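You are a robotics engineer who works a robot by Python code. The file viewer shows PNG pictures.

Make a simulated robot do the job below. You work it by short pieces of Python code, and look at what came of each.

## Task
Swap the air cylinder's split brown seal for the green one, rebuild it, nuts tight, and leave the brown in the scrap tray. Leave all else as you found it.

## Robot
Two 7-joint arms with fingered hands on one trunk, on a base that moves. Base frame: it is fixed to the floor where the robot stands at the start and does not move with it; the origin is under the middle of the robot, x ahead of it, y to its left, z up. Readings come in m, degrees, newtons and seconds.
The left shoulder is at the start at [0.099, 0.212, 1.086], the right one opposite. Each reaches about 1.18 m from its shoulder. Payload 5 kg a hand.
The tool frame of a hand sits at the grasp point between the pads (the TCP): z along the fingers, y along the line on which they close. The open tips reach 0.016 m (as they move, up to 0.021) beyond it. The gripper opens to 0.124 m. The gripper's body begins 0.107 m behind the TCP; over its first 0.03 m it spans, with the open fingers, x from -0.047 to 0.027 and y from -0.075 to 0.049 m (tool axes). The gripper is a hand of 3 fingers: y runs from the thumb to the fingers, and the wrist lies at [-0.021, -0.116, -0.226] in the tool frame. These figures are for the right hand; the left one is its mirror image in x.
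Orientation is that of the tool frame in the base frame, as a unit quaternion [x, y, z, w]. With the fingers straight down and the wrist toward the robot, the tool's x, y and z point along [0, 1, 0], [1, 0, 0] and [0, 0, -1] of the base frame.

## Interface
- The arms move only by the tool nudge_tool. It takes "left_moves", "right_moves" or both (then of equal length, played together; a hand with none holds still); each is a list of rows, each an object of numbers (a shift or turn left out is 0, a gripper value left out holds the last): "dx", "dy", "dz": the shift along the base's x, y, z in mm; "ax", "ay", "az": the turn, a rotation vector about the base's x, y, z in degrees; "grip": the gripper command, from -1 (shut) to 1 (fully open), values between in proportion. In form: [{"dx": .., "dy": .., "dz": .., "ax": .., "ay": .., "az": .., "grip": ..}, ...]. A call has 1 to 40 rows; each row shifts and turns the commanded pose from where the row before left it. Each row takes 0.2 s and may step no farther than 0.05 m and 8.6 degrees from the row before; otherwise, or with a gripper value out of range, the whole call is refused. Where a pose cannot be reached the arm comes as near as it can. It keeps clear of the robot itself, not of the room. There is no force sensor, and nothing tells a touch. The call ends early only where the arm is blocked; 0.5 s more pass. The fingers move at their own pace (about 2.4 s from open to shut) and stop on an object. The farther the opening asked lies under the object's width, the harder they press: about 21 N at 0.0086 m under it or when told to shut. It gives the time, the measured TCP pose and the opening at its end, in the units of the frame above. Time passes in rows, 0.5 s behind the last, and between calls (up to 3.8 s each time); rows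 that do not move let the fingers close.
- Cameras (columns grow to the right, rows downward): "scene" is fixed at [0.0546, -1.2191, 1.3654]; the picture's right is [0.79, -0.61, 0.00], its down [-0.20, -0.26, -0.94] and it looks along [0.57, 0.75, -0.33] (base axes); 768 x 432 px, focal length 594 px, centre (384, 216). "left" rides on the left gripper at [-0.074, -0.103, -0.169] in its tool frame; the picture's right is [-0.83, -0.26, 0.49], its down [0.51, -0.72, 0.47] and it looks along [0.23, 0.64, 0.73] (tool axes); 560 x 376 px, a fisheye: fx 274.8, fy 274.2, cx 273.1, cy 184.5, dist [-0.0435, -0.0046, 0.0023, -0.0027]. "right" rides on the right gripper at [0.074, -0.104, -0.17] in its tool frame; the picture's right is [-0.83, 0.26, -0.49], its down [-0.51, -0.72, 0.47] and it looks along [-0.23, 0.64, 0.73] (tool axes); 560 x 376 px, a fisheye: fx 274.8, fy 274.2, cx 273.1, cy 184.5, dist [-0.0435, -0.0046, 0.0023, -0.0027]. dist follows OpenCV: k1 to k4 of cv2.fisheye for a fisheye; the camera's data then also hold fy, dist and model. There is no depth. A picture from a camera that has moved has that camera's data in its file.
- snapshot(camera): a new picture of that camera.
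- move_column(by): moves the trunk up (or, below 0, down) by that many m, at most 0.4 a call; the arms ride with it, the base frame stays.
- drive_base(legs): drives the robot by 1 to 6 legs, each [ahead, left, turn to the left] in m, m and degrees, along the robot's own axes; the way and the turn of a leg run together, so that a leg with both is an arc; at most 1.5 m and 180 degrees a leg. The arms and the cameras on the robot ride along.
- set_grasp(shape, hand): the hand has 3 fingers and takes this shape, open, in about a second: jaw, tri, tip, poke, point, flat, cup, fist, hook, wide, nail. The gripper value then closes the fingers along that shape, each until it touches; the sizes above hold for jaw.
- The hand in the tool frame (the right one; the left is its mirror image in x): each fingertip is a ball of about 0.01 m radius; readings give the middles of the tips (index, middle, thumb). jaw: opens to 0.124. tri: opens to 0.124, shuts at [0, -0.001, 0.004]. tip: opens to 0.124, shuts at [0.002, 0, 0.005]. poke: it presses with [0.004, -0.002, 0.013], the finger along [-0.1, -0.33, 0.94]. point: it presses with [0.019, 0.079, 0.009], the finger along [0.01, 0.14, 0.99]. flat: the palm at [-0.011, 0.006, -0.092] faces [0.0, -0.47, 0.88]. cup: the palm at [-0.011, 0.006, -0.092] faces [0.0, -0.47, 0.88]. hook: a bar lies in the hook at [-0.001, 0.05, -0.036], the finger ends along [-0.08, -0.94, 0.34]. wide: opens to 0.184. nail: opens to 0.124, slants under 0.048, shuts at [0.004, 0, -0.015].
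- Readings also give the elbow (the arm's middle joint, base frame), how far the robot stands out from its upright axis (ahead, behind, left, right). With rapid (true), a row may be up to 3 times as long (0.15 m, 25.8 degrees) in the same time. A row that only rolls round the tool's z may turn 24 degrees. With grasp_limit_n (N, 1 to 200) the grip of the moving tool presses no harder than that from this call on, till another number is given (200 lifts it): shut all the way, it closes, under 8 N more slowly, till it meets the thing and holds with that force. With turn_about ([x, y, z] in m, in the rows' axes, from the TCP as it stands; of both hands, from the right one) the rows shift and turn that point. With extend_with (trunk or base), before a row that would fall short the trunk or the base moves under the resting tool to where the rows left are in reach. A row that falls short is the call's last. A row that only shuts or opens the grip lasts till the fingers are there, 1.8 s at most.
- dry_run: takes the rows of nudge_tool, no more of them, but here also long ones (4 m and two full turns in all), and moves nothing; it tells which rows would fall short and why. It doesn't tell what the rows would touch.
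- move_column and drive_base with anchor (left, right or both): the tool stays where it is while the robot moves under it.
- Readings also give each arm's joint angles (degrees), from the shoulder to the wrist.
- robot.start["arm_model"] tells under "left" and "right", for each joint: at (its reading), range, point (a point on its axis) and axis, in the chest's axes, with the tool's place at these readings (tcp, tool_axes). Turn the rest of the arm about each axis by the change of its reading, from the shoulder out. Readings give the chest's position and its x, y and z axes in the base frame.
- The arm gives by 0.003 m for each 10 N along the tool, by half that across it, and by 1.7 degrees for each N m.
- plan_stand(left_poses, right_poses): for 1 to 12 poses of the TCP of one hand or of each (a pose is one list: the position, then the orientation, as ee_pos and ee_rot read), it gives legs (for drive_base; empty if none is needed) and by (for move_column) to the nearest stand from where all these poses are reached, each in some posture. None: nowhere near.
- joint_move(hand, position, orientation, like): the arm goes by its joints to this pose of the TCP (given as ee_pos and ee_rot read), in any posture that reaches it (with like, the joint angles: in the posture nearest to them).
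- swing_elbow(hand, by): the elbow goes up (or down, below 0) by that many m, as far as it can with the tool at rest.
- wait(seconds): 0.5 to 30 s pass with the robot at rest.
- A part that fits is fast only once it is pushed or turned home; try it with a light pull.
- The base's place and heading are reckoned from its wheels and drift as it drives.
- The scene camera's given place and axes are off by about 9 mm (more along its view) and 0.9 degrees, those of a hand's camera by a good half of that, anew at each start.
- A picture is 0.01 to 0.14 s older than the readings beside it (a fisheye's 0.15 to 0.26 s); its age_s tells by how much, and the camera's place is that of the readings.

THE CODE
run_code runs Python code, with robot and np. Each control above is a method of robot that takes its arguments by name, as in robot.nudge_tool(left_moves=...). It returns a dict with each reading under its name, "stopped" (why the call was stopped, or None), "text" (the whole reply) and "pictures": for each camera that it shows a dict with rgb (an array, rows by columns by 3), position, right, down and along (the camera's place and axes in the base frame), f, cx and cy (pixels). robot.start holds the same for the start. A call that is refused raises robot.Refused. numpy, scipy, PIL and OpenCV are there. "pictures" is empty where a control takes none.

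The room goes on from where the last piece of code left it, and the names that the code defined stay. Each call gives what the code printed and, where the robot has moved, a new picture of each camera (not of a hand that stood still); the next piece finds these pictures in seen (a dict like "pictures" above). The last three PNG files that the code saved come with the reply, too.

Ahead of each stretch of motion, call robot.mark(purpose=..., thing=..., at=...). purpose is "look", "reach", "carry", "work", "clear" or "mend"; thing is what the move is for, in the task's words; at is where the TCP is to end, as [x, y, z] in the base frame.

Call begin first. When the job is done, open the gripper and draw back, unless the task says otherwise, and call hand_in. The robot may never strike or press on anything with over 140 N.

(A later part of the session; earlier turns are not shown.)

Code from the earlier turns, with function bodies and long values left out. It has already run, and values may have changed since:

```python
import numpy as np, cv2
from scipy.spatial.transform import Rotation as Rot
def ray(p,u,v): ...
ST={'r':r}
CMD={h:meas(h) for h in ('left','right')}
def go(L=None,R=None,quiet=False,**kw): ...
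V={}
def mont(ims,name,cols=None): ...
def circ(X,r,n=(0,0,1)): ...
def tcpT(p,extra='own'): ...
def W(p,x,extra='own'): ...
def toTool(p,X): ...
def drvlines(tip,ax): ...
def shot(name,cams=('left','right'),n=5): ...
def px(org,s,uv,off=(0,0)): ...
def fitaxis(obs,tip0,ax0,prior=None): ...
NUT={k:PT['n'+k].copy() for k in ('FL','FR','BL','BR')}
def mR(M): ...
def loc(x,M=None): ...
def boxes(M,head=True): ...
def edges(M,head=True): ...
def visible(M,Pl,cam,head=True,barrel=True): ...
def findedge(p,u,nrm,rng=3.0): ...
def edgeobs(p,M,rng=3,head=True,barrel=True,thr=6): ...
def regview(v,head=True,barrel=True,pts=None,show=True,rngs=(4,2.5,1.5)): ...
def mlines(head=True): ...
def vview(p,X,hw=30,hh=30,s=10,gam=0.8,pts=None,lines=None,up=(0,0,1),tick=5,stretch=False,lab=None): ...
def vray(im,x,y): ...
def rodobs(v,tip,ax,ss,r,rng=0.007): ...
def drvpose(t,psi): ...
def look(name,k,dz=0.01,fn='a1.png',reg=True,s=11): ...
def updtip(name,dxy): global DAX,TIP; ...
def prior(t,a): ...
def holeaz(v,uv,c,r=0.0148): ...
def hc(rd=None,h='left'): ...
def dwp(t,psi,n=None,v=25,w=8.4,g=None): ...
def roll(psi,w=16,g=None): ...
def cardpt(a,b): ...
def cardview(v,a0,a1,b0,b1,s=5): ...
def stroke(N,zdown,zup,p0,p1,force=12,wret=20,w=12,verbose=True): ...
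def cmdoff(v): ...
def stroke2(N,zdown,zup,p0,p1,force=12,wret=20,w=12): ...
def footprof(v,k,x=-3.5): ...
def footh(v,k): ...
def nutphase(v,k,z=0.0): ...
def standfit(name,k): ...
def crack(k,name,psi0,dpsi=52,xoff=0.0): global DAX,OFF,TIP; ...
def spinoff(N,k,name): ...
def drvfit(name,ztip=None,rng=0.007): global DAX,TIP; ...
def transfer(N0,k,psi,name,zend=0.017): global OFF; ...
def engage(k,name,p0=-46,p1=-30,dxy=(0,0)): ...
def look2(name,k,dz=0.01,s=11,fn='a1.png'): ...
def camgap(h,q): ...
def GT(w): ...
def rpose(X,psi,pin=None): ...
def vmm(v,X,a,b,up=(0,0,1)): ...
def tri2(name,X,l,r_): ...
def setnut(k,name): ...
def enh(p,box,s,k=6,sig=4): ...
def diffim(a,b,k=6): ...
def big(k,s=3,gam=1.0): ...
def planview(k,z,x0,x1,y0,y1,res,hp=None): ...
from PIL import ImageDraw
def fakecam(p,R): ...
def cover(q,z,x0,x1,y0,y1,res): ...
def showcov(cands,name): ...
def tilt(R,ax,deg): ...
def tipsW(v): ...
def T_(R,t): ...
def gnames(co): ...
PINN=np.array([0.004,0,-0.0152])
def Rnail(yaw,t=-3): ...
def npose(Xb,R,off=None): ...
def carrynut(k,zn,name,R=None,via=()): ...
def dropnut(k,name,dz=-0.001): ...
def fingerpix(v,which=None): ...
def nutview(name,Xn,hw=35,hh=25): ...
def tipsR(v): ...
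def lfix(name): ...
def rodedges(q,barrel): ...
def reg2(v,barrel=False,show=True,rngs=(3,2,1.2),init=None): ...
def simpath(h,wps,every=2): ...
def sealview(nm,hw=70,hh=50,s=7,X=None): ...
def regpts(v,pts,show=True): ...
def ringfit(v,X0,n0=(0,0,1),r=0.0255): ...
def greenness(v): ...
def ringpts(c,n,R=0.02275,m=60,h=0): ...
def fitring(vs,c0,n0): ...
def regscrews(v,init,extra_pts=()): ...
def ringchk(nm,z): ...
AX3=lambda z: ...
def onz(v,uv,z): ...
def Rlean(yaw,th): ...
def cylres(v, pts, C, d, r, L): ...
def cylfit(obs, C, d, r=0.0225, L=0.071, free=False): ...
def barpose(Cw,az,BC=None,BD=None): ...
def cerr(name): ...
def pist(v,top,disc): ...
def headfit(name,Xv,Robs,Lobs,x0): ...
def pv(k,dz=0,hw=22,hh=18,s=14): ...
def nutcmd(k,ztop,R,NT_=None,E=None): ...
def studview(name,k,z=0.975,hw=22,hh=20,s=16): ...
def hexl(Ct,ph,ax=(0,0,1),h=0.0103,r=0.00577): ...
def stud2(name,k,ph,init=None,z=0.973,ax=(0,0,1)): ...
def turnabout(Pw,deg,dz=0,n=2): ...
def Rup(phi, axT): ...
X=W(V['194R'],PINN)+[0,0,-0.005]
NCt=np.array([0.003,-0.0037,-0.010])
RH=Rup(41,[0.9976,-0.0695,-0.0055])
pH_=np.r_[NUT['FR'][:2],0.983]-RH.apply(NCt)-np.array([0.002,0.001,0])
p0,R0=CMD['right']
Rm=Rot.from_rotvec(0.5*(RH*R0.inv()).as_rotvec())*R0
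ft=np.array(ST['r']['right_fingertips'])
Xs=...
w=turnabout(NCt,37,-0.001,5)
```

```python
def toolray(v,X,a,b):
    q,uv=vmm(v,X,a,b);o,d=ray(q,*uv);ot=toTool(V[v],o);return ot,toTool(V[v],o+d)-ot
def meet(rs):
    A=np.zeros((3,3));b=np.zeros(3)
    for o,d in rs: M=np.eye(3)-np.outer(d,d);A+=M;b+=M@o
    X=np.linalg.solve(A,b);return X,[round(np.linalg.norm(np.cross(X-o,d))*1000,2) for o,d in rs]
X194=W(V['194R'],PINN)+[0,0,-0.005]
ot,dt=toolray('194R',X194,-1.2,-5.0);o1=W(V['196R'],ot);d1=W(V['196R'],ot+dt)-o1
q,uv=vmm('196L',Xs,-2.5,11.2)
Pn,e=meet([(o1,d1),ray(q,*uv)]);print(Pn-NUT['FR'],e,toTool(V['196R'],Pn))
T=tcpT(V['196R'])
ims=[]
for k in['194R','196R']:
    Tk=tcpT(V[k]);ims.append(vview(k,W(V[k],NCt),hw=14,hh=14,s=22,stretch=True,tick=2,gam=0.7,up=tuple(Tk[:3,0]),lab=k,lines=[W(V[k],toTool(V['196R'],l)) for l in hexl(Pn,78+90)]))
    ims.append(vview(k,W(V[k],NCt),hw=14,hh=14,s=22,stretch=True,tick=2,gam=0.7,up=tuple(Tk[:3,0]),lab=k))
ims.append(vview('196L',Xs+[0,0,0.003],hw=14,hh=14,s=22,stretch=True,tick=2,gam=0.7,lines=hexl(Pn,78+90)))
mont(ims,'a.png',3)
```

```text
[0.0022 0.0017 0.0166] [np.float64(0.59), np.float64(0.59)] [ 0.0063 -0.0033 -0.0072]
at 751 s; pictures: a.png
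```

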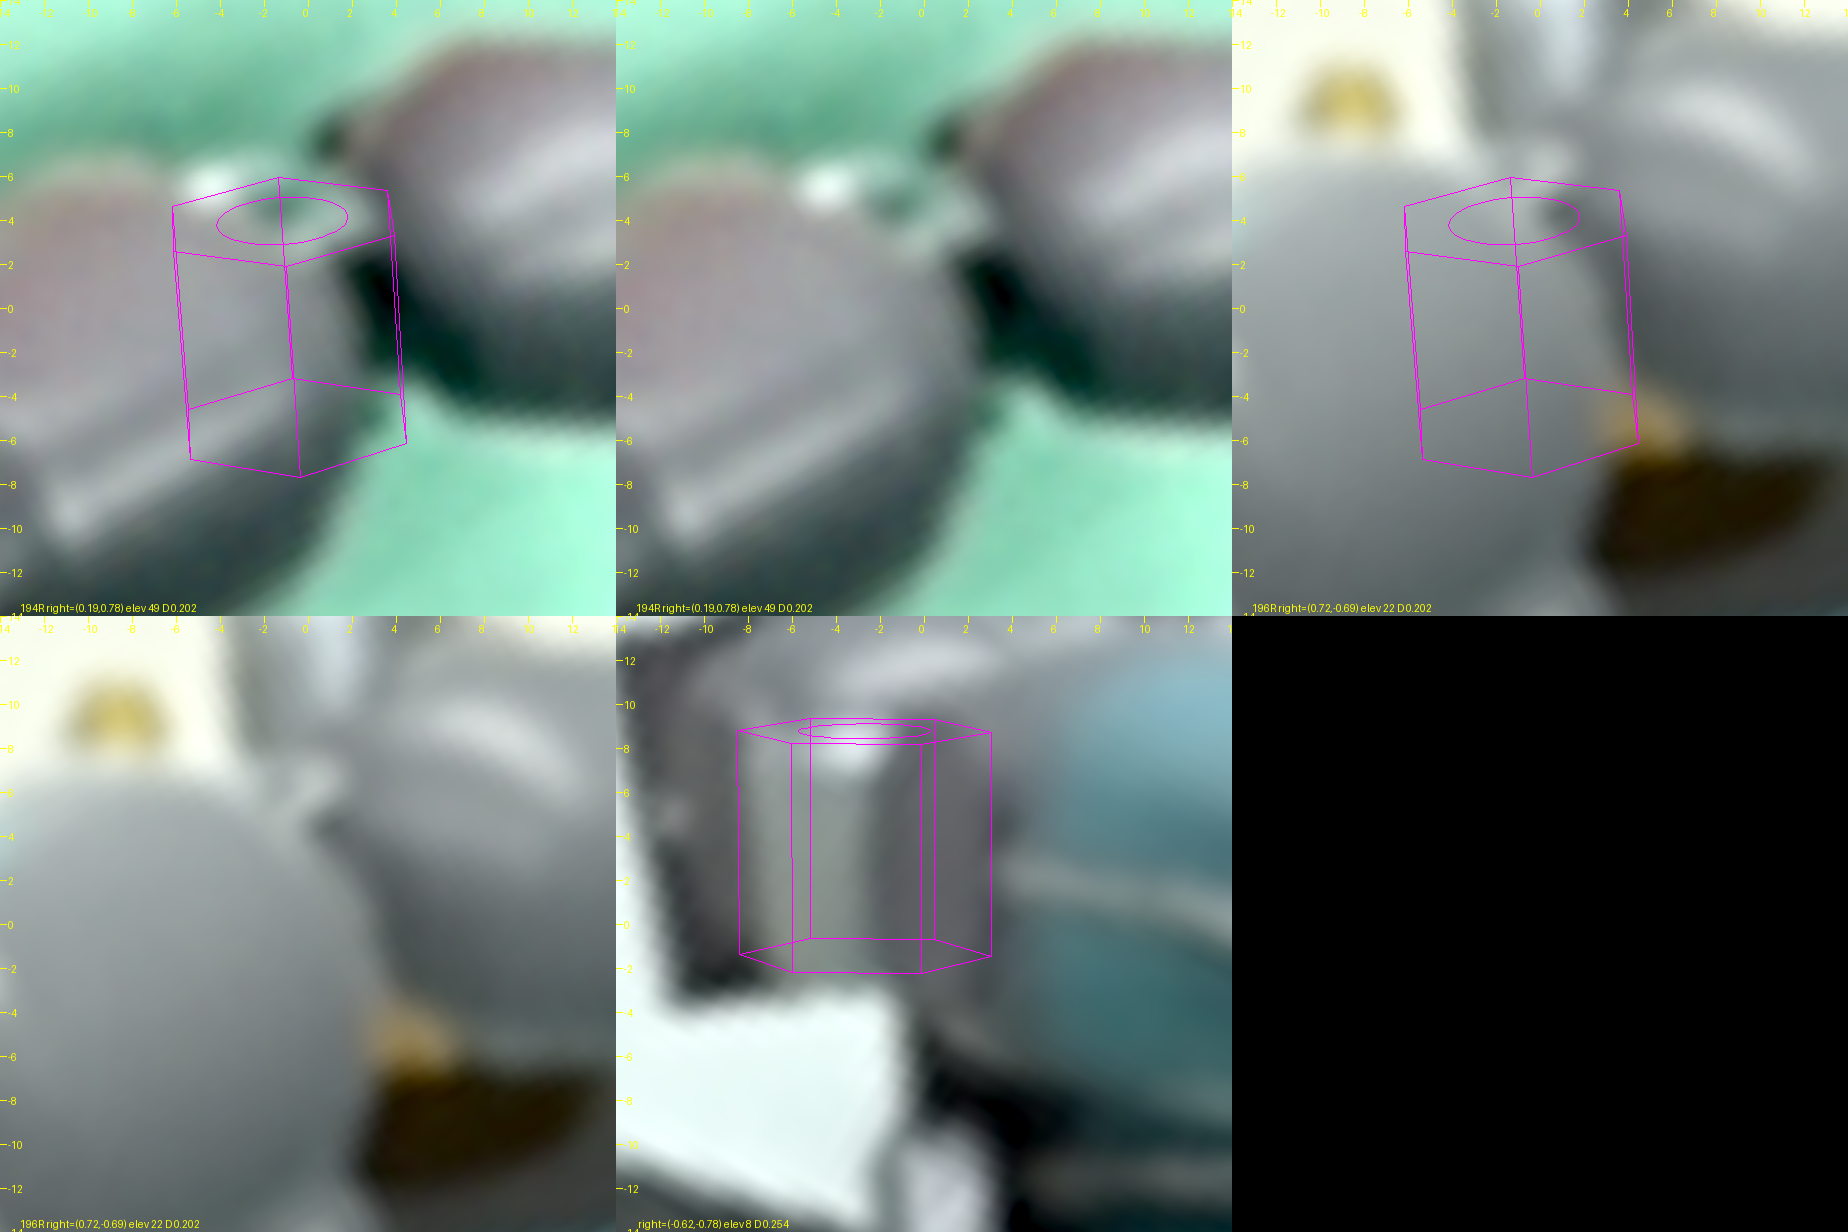

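```python
NT=toTool(V['196R'],Pn+[0.0,-0.0003,0]);print(NT)
go(R=[dict(d=[-0.0016,-0.0011,-0.002],n=1),dict(d=[0,0,-0.0035],n=1),dict(n=2)])
def stud3(name,k,ph,init,z=0.973):
    shot(name,('right','left'),n=8)
    regview(name+'L');V[name+'R']['extra']=V[init+'R']['extra'].copy();regview(name+'R')
    Nn=W(V[name+'R'],NT);print('nut top - stud xy',np.round((Nn[:2]-NUT[k][:2])*1000,1),'z',round(Nn[2],4),'cerr',cerr(name))
    ims=[]
    for c in 'RL':
        for L_ in (None,hexl(Nn,ph)+[circ(np.r_[NUT[k][:2],z_],0.0027) for z_ in(0.9683,0.9605)]):
            ims.append(vview(name+c,np.r_[NUT[k][:2],z],hw=12,hh=16,s=20,lab=c,stretch=True,tick=2,lines=L_,gam=0.7))
    mont(ims,'a.png');return Nn
Nn=stud3('197','FR',168,'196')
```

```text
[ 0.0063 -0.0033 -0.0074]
t 752.3 stopped: None chest [0.1748, -0.3735, 1.3349]
left [ 0.7521 -0.2377  1.0256] err mm [-0.6  0.   0.6] deg [ 0.09 -0.05 -0.06] w 0.0222 q [90.3, 57.4, -119.9, 133.8, -51.2, -81.3, 114.5]
right [ 0.729  -0.423   0.9741] err mm [ 1.7 -2.4  0.9] deg [ 0.31  0.27 -0.46] w 0.0006 q [22.1, 47.8, -38.7, 119.6, 145.4, 6.4, -12.9]
197L n 100 med|r| 0.23 E [-0.1  1.3  1.5] [-0.06  0.07 -0.02]
197R n 55 med|r| 0.56 E [ 2.6 -0.6  0.6] [ 0.02 -0.06 -0.04]
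nut top - stud xy [ 0.1 -0.1] z 0.9811 cerr [ 0.004  -0.0032  0.0014]
at 752 s; pictures: scene, right, a.png
```

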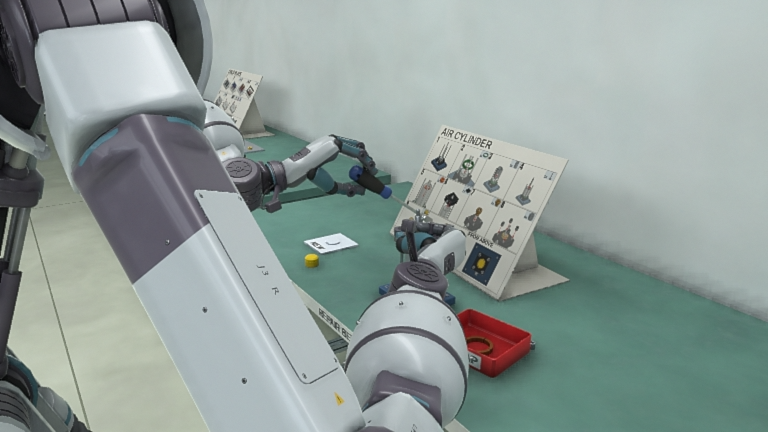

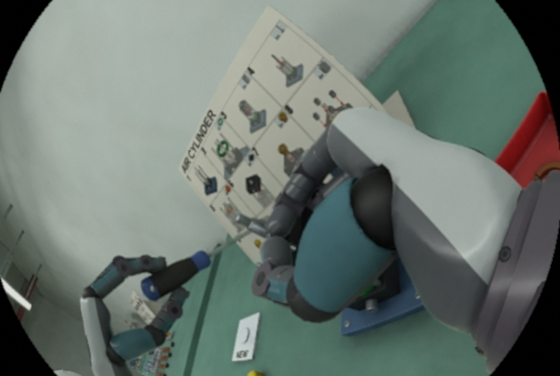

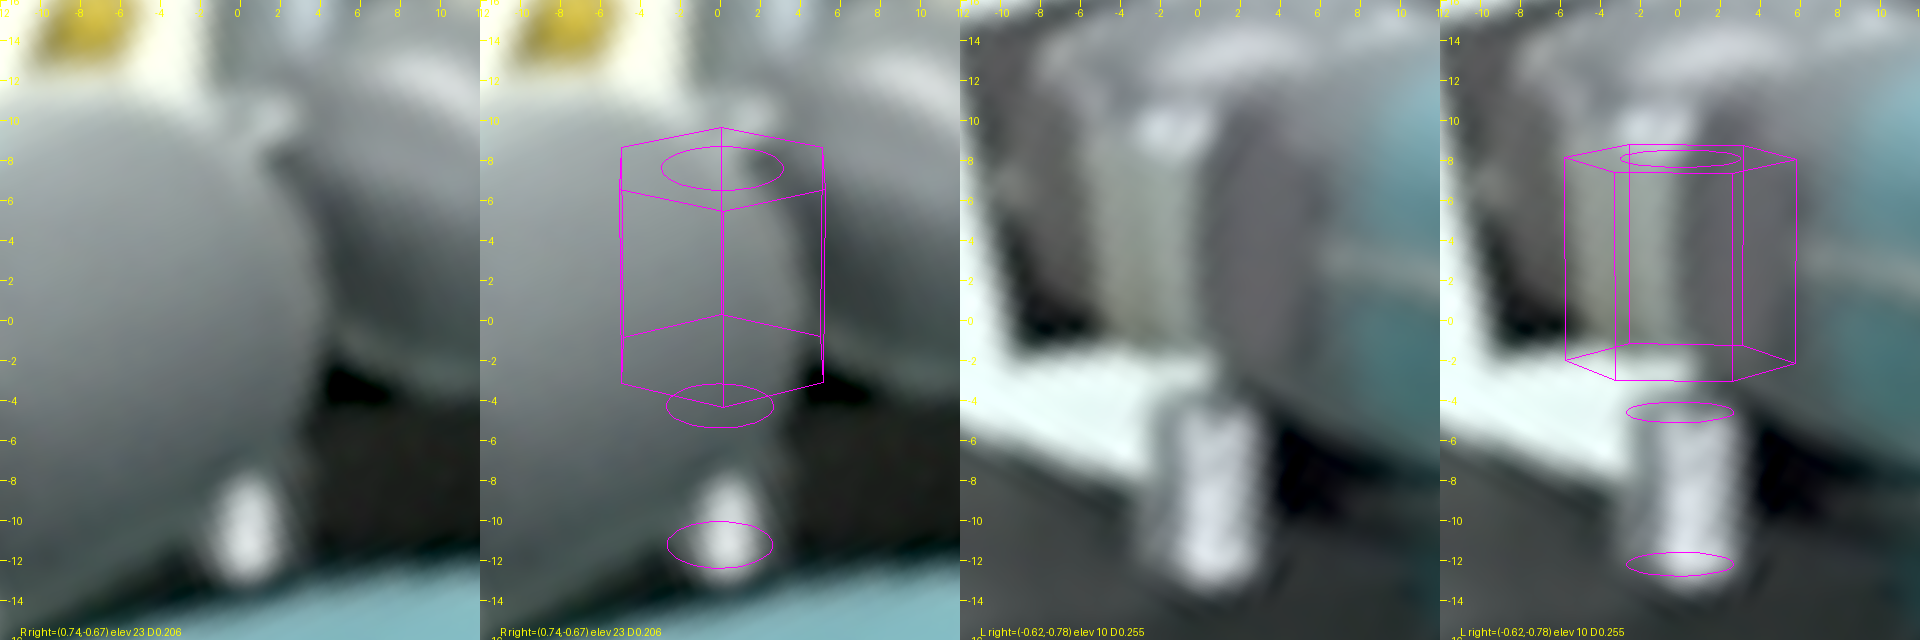

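```python
go(R=[dict(d=[0.0002,0,-0.0055],n=3),dict(n=2)])
Nn=stud3('198','FR',168,'197',z=0.971)
```

```text
t 753.6 stopped: None chest [0.1745, -0.3735, 1.3351]
left [ 0.7519 -0.2377  1.0255] err mm [-0.8  0.   0.5] deg [ 0.09 -0.05 -0.06] w 0.0222 q [90.3, 57.3, -119.9, 133.8, -51.2, -81.3, 114.5]
right [ 0.7296 -0.4234  0.97  ] err mm [ 2.1 -2.8  2.3] deg [ 0.31  0.27 -0.46] w 0.0 q [22.1, 47.7, -39.1, 118.9, 140.2, 6.1, -7.9]
198L n 97 med|r| 0.27 E [-0.4  1.4  1.4] [-0.07  0.09 -0.03]
198R n 59 med|r| 0.5 E [ 2.4  0.3 -1.1] [ 0.07 -0.02 -0.03]
nut top - stud xy [1.  0.5] z 0.975 cerr [ 0.0048 -0.0026  0.0008]
at 754 s; pictures: scene, right, a.png
```

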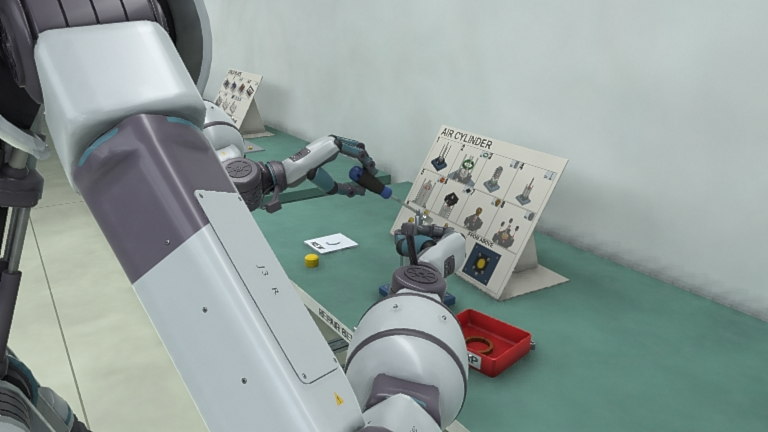

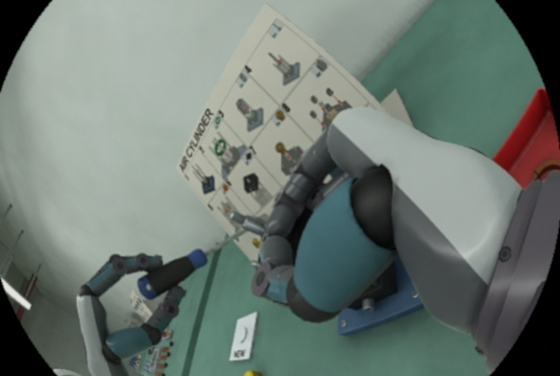

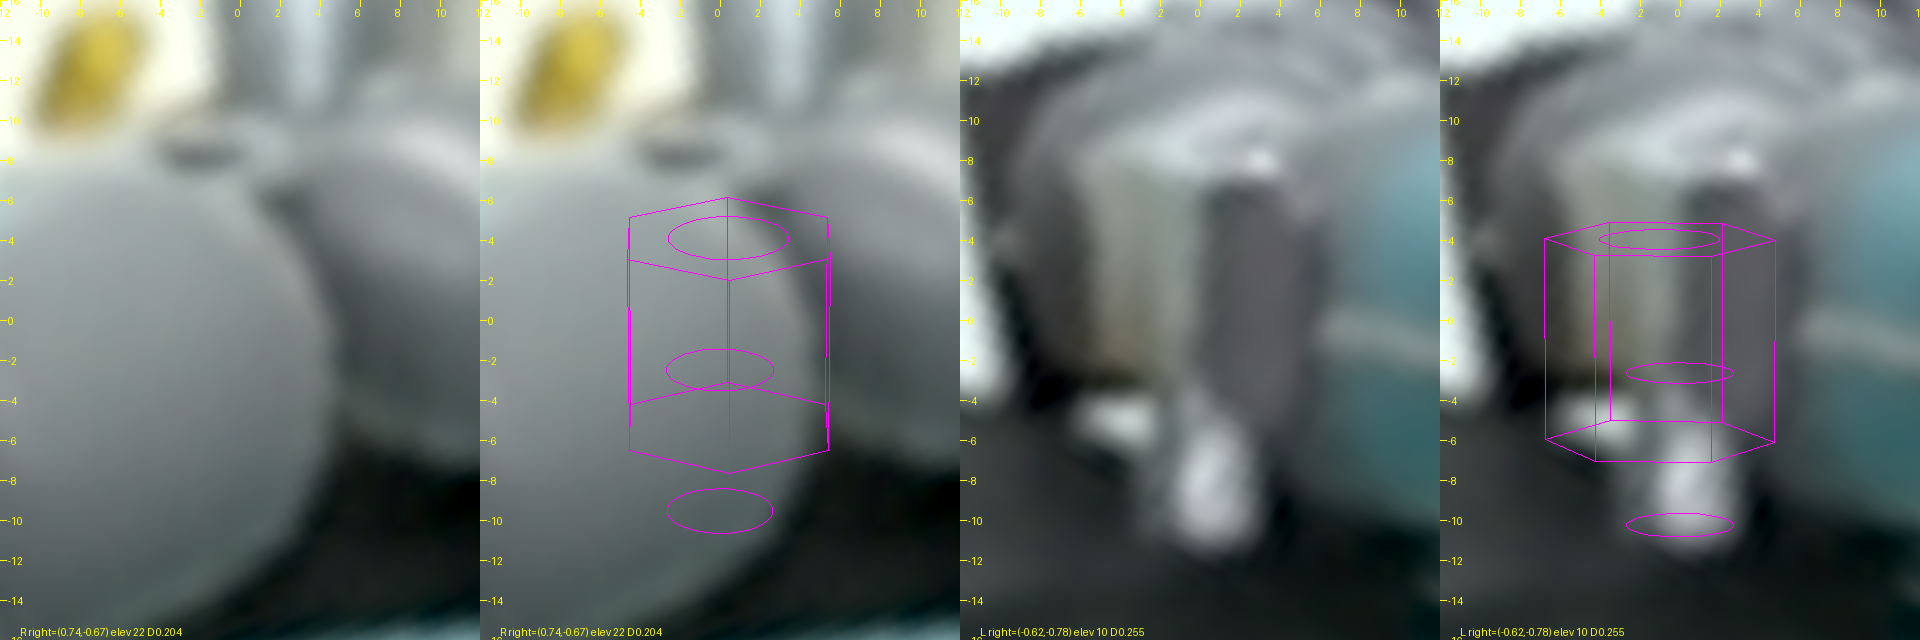

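```python
NT=toTool(V['198R'],np.r_[NUT['FR'][:2]+[-0.0003,0.002],0.979]);print(NT)
go(R=[dict(d=[0.0004,-0.0005,0.0009],n=1),dict(d=[0.0008,-0.001,0],n=2),dict(n=2)])
Nn=stud3('199','FR',168,'198',z=0.971)
```

```text
[ 0.0102 -0.0052 -0.0062]
t 754.7 stopped: None chest [0.1749, -0.3735, 1.3351]
left [ 0.7523 -0.2376  1.0256] err mm [-0.4  0.1  0.6] deg [ 0.09 -0.05 -0.06] w 0.0222 q [90.3, 57.3, -119.9, 133.8, -51.2, -81.3, 114.5]
right [ 0.7319 -0.426   0.9698] err mm [ 3.2 -3.9  1.2] deg [ 0.31  0.27 -0.46] w 0.0 q [22.3, 47.8, -39.1, 118.8, 140.4, 6.0, -7.8]
199L n 99 med|r| 0.23 E [-0.4  1.3  1.6] [-0.06  0.09 -0.03]
199R n 55 med|r| 0.46 E [ 2.1  0.  -0.1] [ 0.03 -0.08 -0.01]
nut top - stud xy [ 1.6 -0.3] z 0.9803 cerr [ 0.0054 -0.0033  0.0012]
at 755 s; pictures: scene, a.png
```

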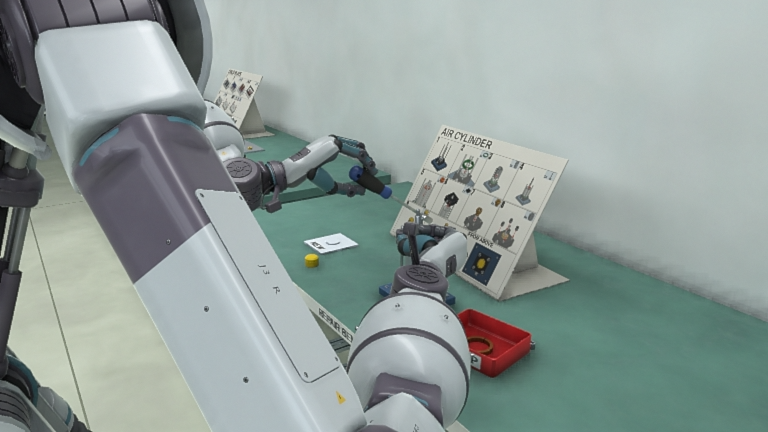

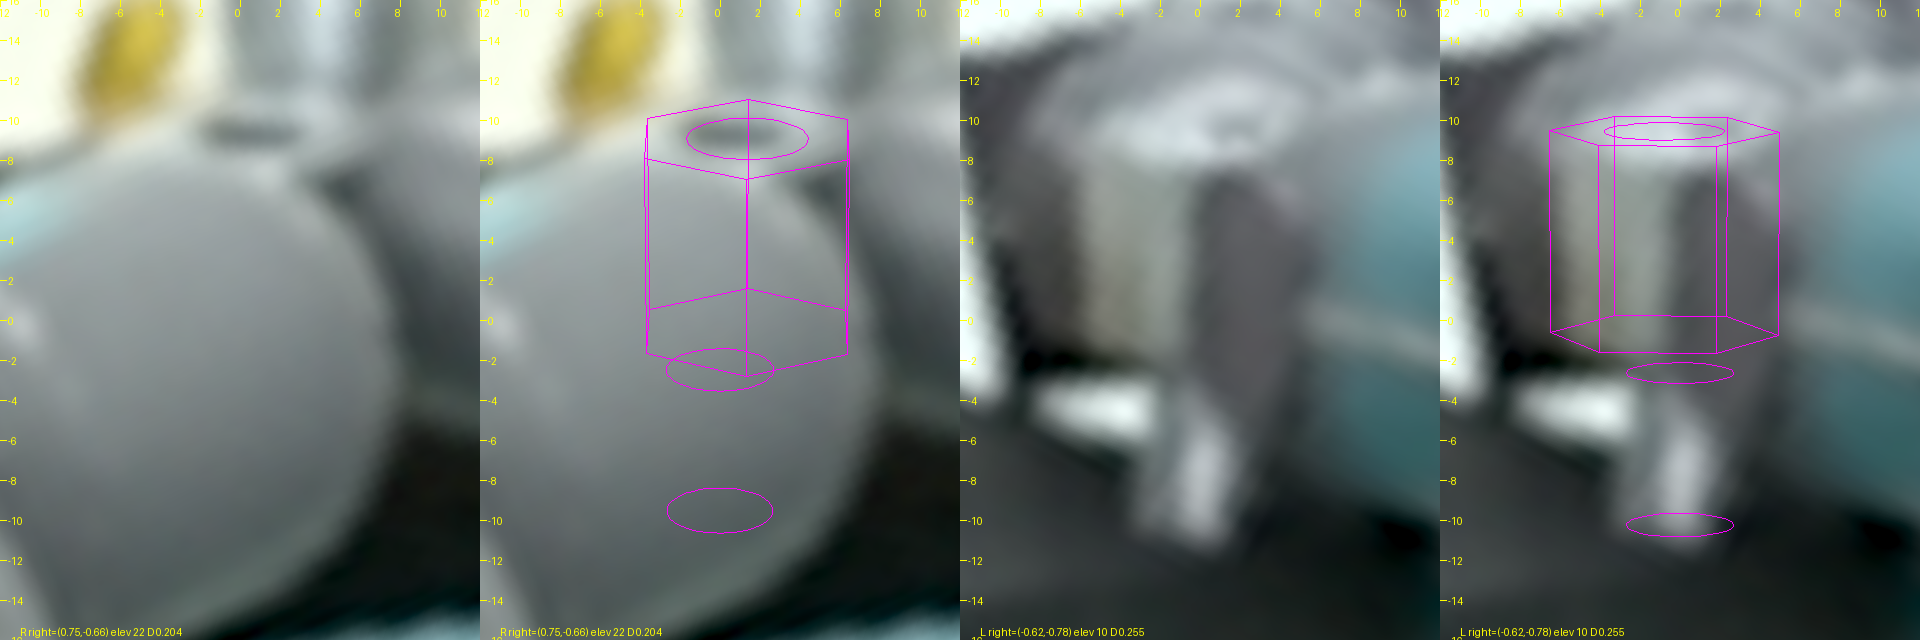

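```python
NT=toTool(V['199R'],np.r_[NUT['FR'][:2]+[0.0009,0.0003],0.9798])
go(R=[dict(d=[-0.0006,-0.0006,0],n=1),dict(n=1),dict(d=[0,0,-0.003],n=2),dict(n=2)])
Nn=stud3('200','FR',168,'199',z=0.971)
```

```text
t 756.0 stopped: None chest [0.175, -0.3733, 1.3351]
left [ 0.7526 -0.2392  1.0253] err mm [-0.1 -1.5  0.3] deg [ 0.03  0.02 -0.1 ] w 0.0222 q [90.3, 57.3, -119.9, 133.8, -51.2, -81.3, 114.5]
right [ 0.7299 -0.4247  0.9681] err mm [ 1.8 -2.   2.5] deg [ 0.31  0.27 -0.46] w 0.0 q [21.8, 47.6, -38.7, 118.7, 140.1, 5.6, -7.8]
200L n 100 med|r| 0.29 E [-0.5  2.1  1.6] [-0.02  0.07 -0.04]
200R n 53 med|r| 0.46 E [ 2.5 -0.8  0.5] [-0.   -0.03 -0.03]
nut top - stud xy [0.1 0.5] z 0.9782 cerr [ 0.0052 -0.0026  0.0026]
at 756 s; pictures: scene, a.png
```

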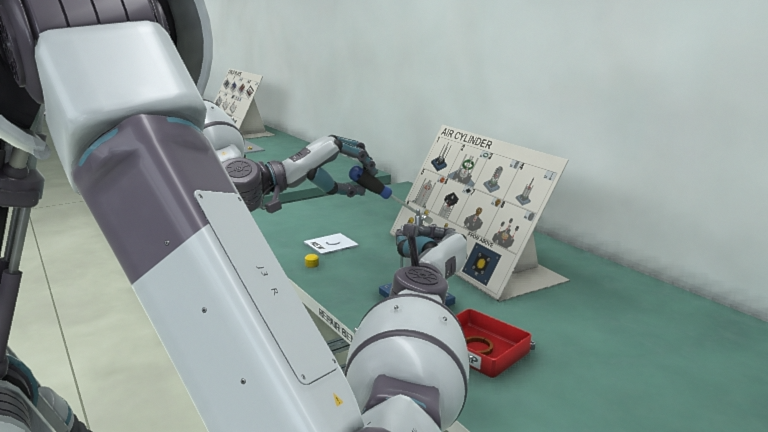

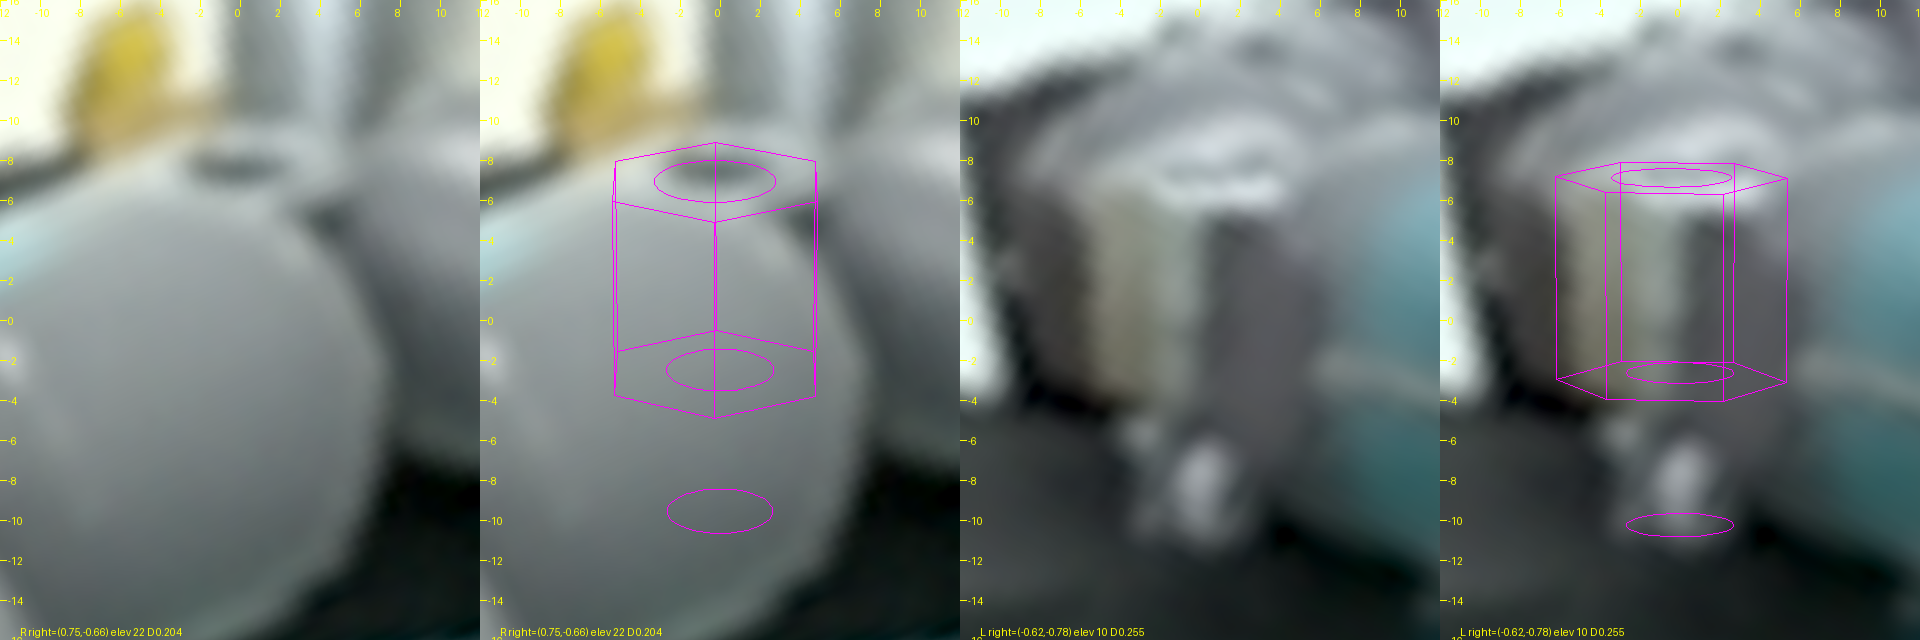

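```python
go(R=[dict(d=[0.0002,-0.0002,-0.0024],n=2),dict(n=2)])
Nn=stud3('201','FR',168,'200',z=0.971)
```

```text
t 756.9 stopped: None chest [0.1745, -0.3734, 1.3352]
left [ 0.7521 -0.2393  1.0255] err mm [-0.6 -1.6  0.5] deg [ 0.09 -0.05 -0.06] w 0.0222 q [90.3, 57.3, -119.9, 133.8, -51.2, -81.3, 114.5]
right [ 0.731  -0.4256  0.9662] err mm [ 2.7 -2.7  3. ] deg [ 0.12  0.12 -0.39] w 0.0 q [21.7, 47.3, -38.5, 118.4, 139.8, 5.4, -7.8]
201L n 98 med|r| 0.25 E [-0.4  2.   1.9] [ 0.01  0.08 -0.04]
201R n 56 med|r| 0.48 E [ 2.4 -0.3 -0.4] [ 0.04 -0.04 -0.02]
nut top - stud xy [0.8 0.9] z 0.9756 cerr [ 0.0057 -0.002   0.0024]
at 757 s; pictures: scene, a.png
```

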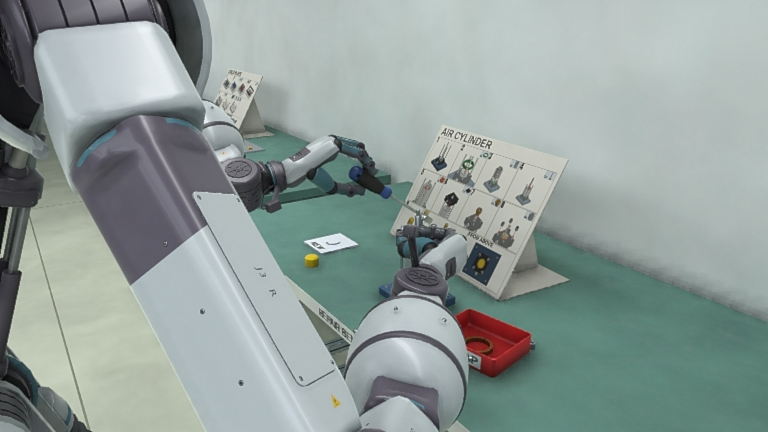

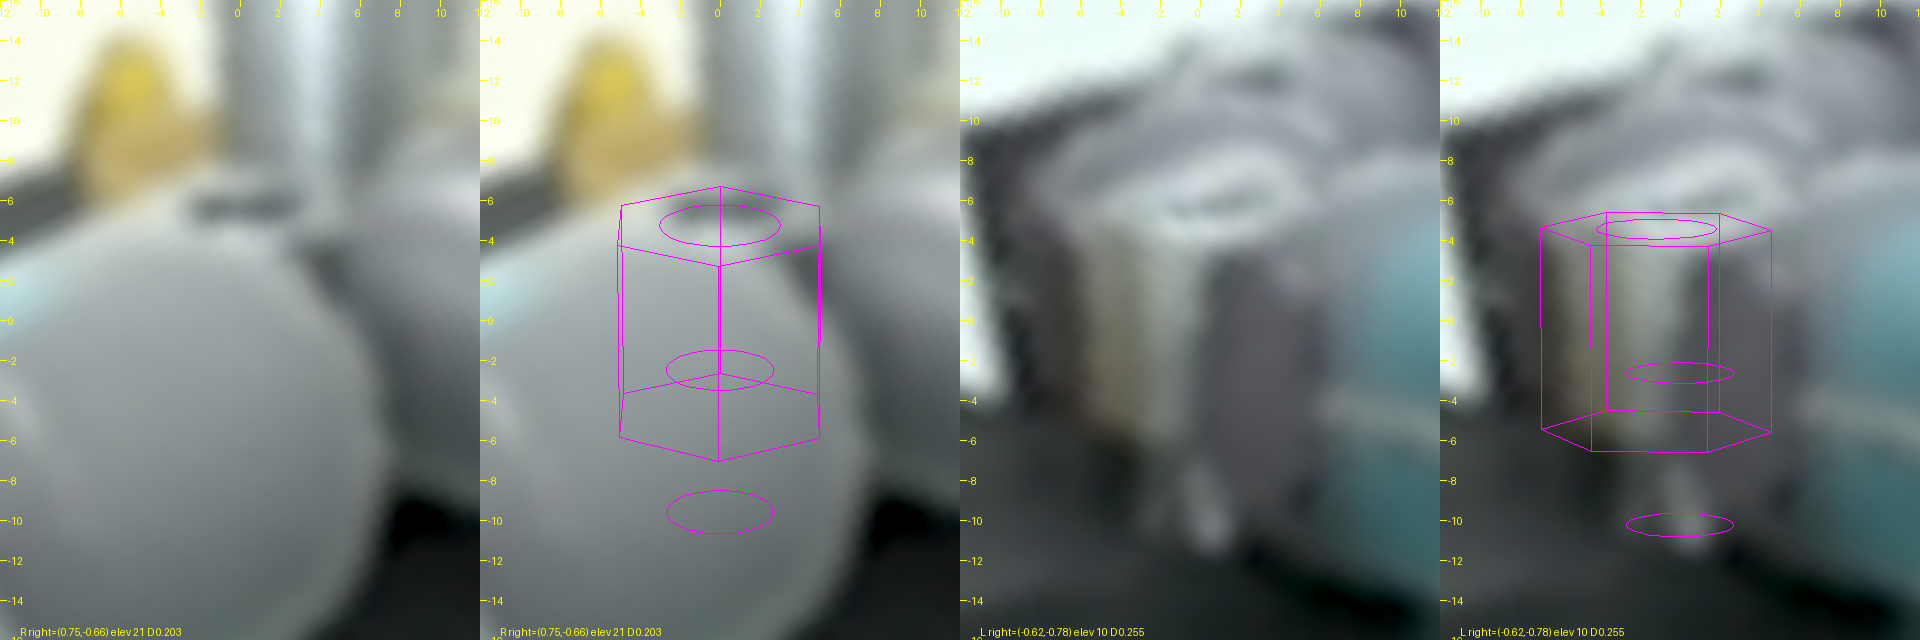

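```python
robot.mark(purpose='work',thing='third nut, start it on the thread',at=CMD['right'][0].tolist())
NTa=toTool(V['201R'],np.r_[NUT['FR'][:2],0.976])
go(R=[turnabout(NTa,-14,0.0003,3),dict(n=1)],quiet=True)
go(R=[dict(n=1,g=GT(0.024))])
robot.mark(purpose='clear',thing='third nut',at=(CMD['right'][0]+[0,0,0.025]).tolist())
go(R=[dict(d=[0,0,0.018],n=2),dict(d=[-0.004,-0.01,0.008],n=1)])
shot('202',('right','left'),n=8);regview('202L')
mont([vview('202L',NUT[k]+[0,0,0.001],hw=12,hh=14,s=18,stretch=True,tick=2,lab=k) for k in('FR','BR','BL')],'a.png')
```

```text
t 759.5 stopped: None chest [0.1747, -0.3735, 1.3351]
left [ 0.7524 -0.2394  1.0256] err mm [-0.3 -1.7  0.6] deg [ 0.09 -0.05 -0.06] w 0.0222 q [90.3, 57.3, -119.9, 133.8, -51.2, -81.3, 114.5]
right [ 0.7316 -0.4275  0.9653] err mm [ 2.2 -2.7  1.8] deg [ 0.32 -0.31 -0.2 ] w 0.0243 q [16.1, 42.3, -36.9, 122.6, 135.1, 21.0, -10.2]
t 760.5 stopped: None chest [0.1743, -0.374, 1.3351]
left [ 0.7518 -0.238   1.0252] err mm [-0.9 -0.3  0.2] deg [ 0.03  0.02 -0.1 ] w 0.0222 q [90.3, 57.3, -119.9, 133.8, -51.2, -81.3, 114.5]
right [ 0.7272 -0.4383  0.9906] err mm [ 1.8 -3.5  1.1] deg [ 0.39 -0.27 -0.13] w 0.0243 q [17.6, 45.8, -37.7, 125.8, 138.4, 23.6, -10.5]
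202L n 103 med|r| 0.25 E [0.1 1.9 1.6] [-0.06  0.06 -0.02]
at 761 s; pictures: scene, right, a.png
```

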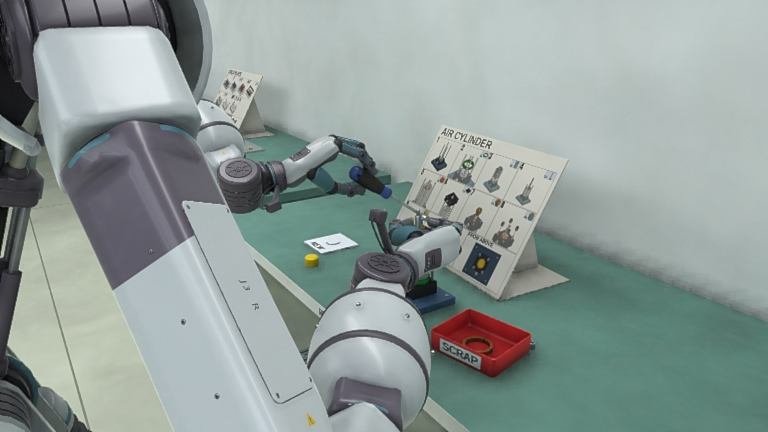

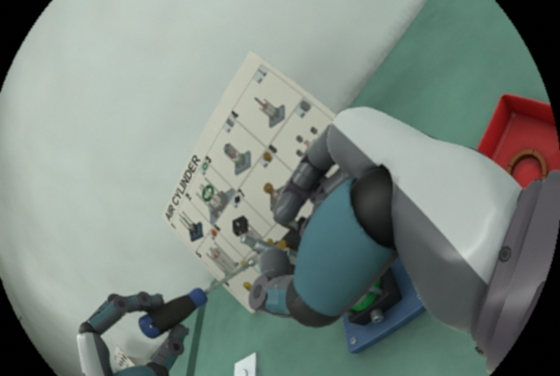

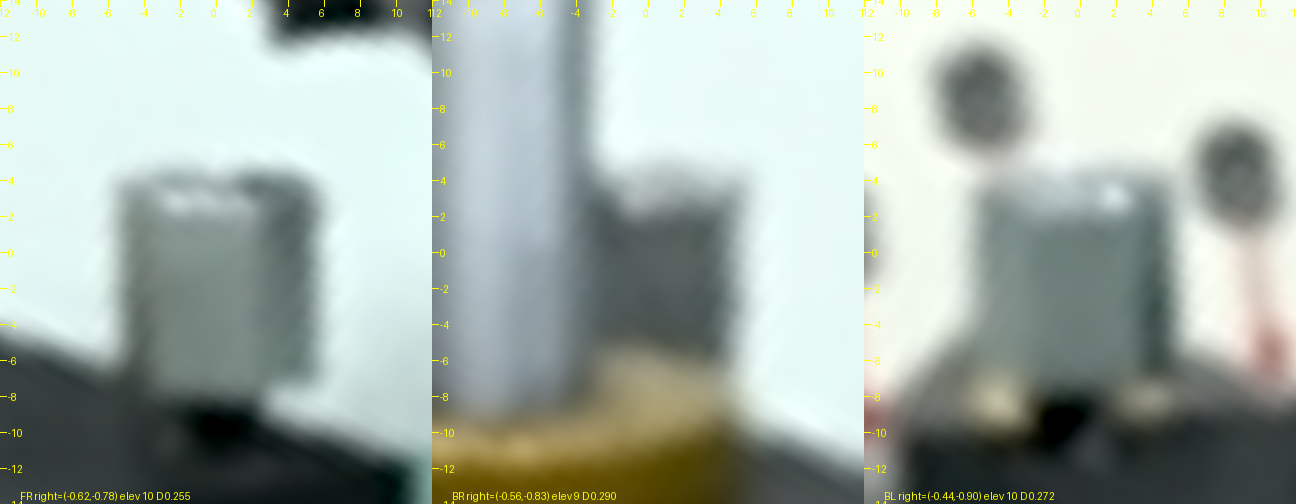

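```python
def pl(k,z):
    im=planview(k,z,0.745,0.815,-0.705,-0.635,0.00012);d=ImageDraw.Draw(im)
    for x in np.arange(0.75,0.815,0.01): d.line([(0,(0.815-x)/0.00012),(10,(0.815-x)/0.00012)],fill='yellow');d.text((12,(0.815-x)/0.00012-5),'%.2f'%x,fill='yellow')
    for y in np.arange(-0.70,-0.635,0.01): d.line([((-0.635-y)/0.00012,0),((-0.635-y)/0.00012,10)],fill='yellow');d.text(((-0.635-y)/0.00012-12,12),'%.2f'%y,fill='yellow')
    u=((-0.635+0.6693)/0.00012,(0.815-0.7856)/0.00012);d.ellipse([u[0]-45,u[1]-45,u[0]+45,u[1]+45],outline='magenta');return im
mont([pl('184R',0.8555),pl('190R',0.8555),pl('176R',0.8555),pl('184R',0.8307),pl('190R',0.8307),pl('176R',0.8307)],'a.png',3)
```

```text
at 761 s; pictures: a.png
```

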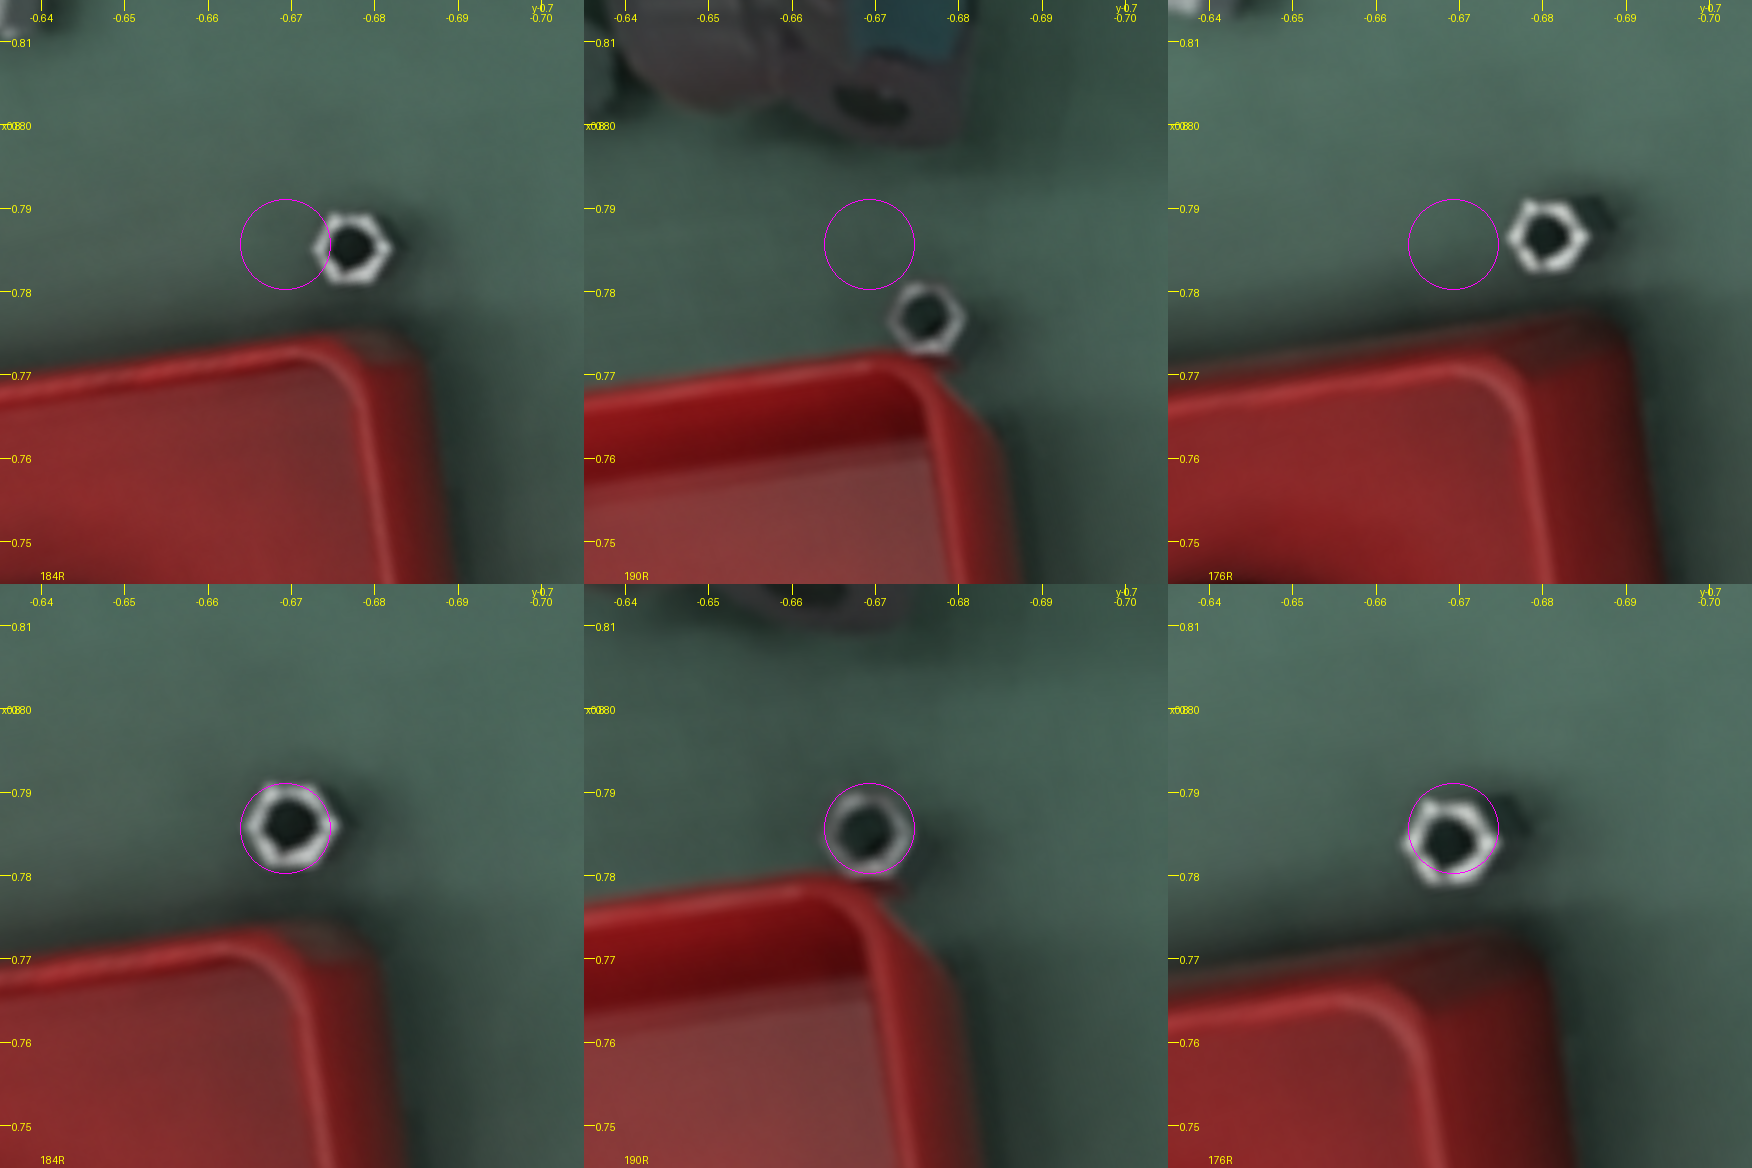

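```python
RD=Rnail(90,-4.5);PD=np.array([0.7853,-0.6693,0.8307]);pD=npose(PD,RD,np.array([0.0025,-0.0015+0.0012,0.001]))
p0,R0=CMD['right'];Rm=Rot.from_rotvec(0.3*(RD*R0.inv()).as_rotvec())*R0
wps=[dict(p=[0.735,-0.51,0.99],R=Rm,w=7),dict(p=pD+[0.002,0.005,0.08],R=RD,w=7.5,g=GT(0.021)),dict(p=pD+[0.001,0,0.04],n=2),dict(n=2)]
simpath('right',wps,3)
robot.mark(purpose='reach',thing='fourth nut, by the tray',at=pD.tolist())
go(R=wps)
shot('203',('right',),n=8)
Xd=W(V['203R'],PINN);print(Xd)
mont([vview('203R',PD,hw=35,hh=35,s=10,stretch=True,tick=2,pts=[PD,np.r_[Xd[:2],0.8307]])],'a.png')
```

```text
0 [ 0.727 -0.447  0.99 ] q [ 19.  49. -37. 125. 137.  18. -11.] elbow [ 0.23 -0.93  1.  ] wrist [ 0.54 -0.61  0.98] e 0.0 (np.float64(0.096), np.float64(0.055))
3 [ 0.732 -0.485  0.99 ] q [ 20.  54. -31. 119. 131.  -3. -12.] elbow [ 0.24 -0.96  1.03] wrist [ 0.58 -0.69  0.99] e 0.0 (np.float64(0.103), np.float64(0.041))
6 [ 0.739 -0.522  0.983] q [ 23.  54. -25. 112. 127. -25. -21.] elbow [ 0.25 -0.97  1.04] wrist [ 0.64 -0.75  1.02] e 0.0 (np.float64(0.11), np.float64(0.014))
9 [ 0.752 -0.557  0.961] q [ 31.  54. -26. 104. 124. -44. -33.] elbow [ 0.29 -0.96  1.05] wrist [ 0.7  -0.79  1.04] e 0.0 (np.float64(0.109), np.float64(-0.021))
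12 [ 0.764 -0.592  0.939] q [ 40.  54. -30.  97. 118. -59. -44.] elbow [ 0.34 -0.96  1.07] wrist [ 0.76 -0.81  1.06] e 0.0 (np.float64(0.098), np.float64(-0.052))
15 [ 0.776 -0.628  0.917] q [ 48.  53. -35.  93. 109. -70. -56.] elbow [ 0.37 -0.96  1.08] wrist [ 0.79 -0.81  1.09] e 0.0 (np.float64(0.083), np.float64(-0.074))
18 [ 0.789 -0.663  0.895] q [ 54.  53. -40.  93.  99. -77. -68.] elbow [ 0.4  -0.95  1.1 ] wrist [ 0.81 -0.8   1.11] e 0.0 (np.float64(0.072), np.float64(-0.085))
21 [ 0.788 -0.668  0.855] q [ 52.  52. -41.  90.  98. -75. -72.] elbow [ 0.39 -0.95  1.09] wrist [ 0.81 -0.8   1.07] e 0.0 (np.float64(0.074), np.float64(-0.083))
22 [ 0.788 -0.668  0.855] q [ 52.  52. -41.  90.  98. -75. -72.] elbow [ 0.39 -0.95  1.09] wrist [ 0.81 -0.8   1.07] e 0.0 (np.float64(0.074), np.float64(-0.083))
t 765.5 stopped: None chest [0.1749, -0.3735, 1.3349]
left [ 0.7521 -0.2375  1.025 ] err mm [-0.6  0.2  0. ] deg [ 0.09 -0.05 -0.06] w 0.0222 q [90.3, 57.4, -119.9, 133.8, -51.2, -81.3, 114.5]
right [ 0.7909 -0.6721  0.8566] err mm [ 3.1 -4.3  2.1] deg [ 0.31  0.58 -0.09] w 0.0207 q [52.2, 51.6, -40.6, 88.7, 99.0, -75.9, -72.2]
[ 0.7874 -0.6723  0.8721]
at 765 s; pictures: scene, right, a.png
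```

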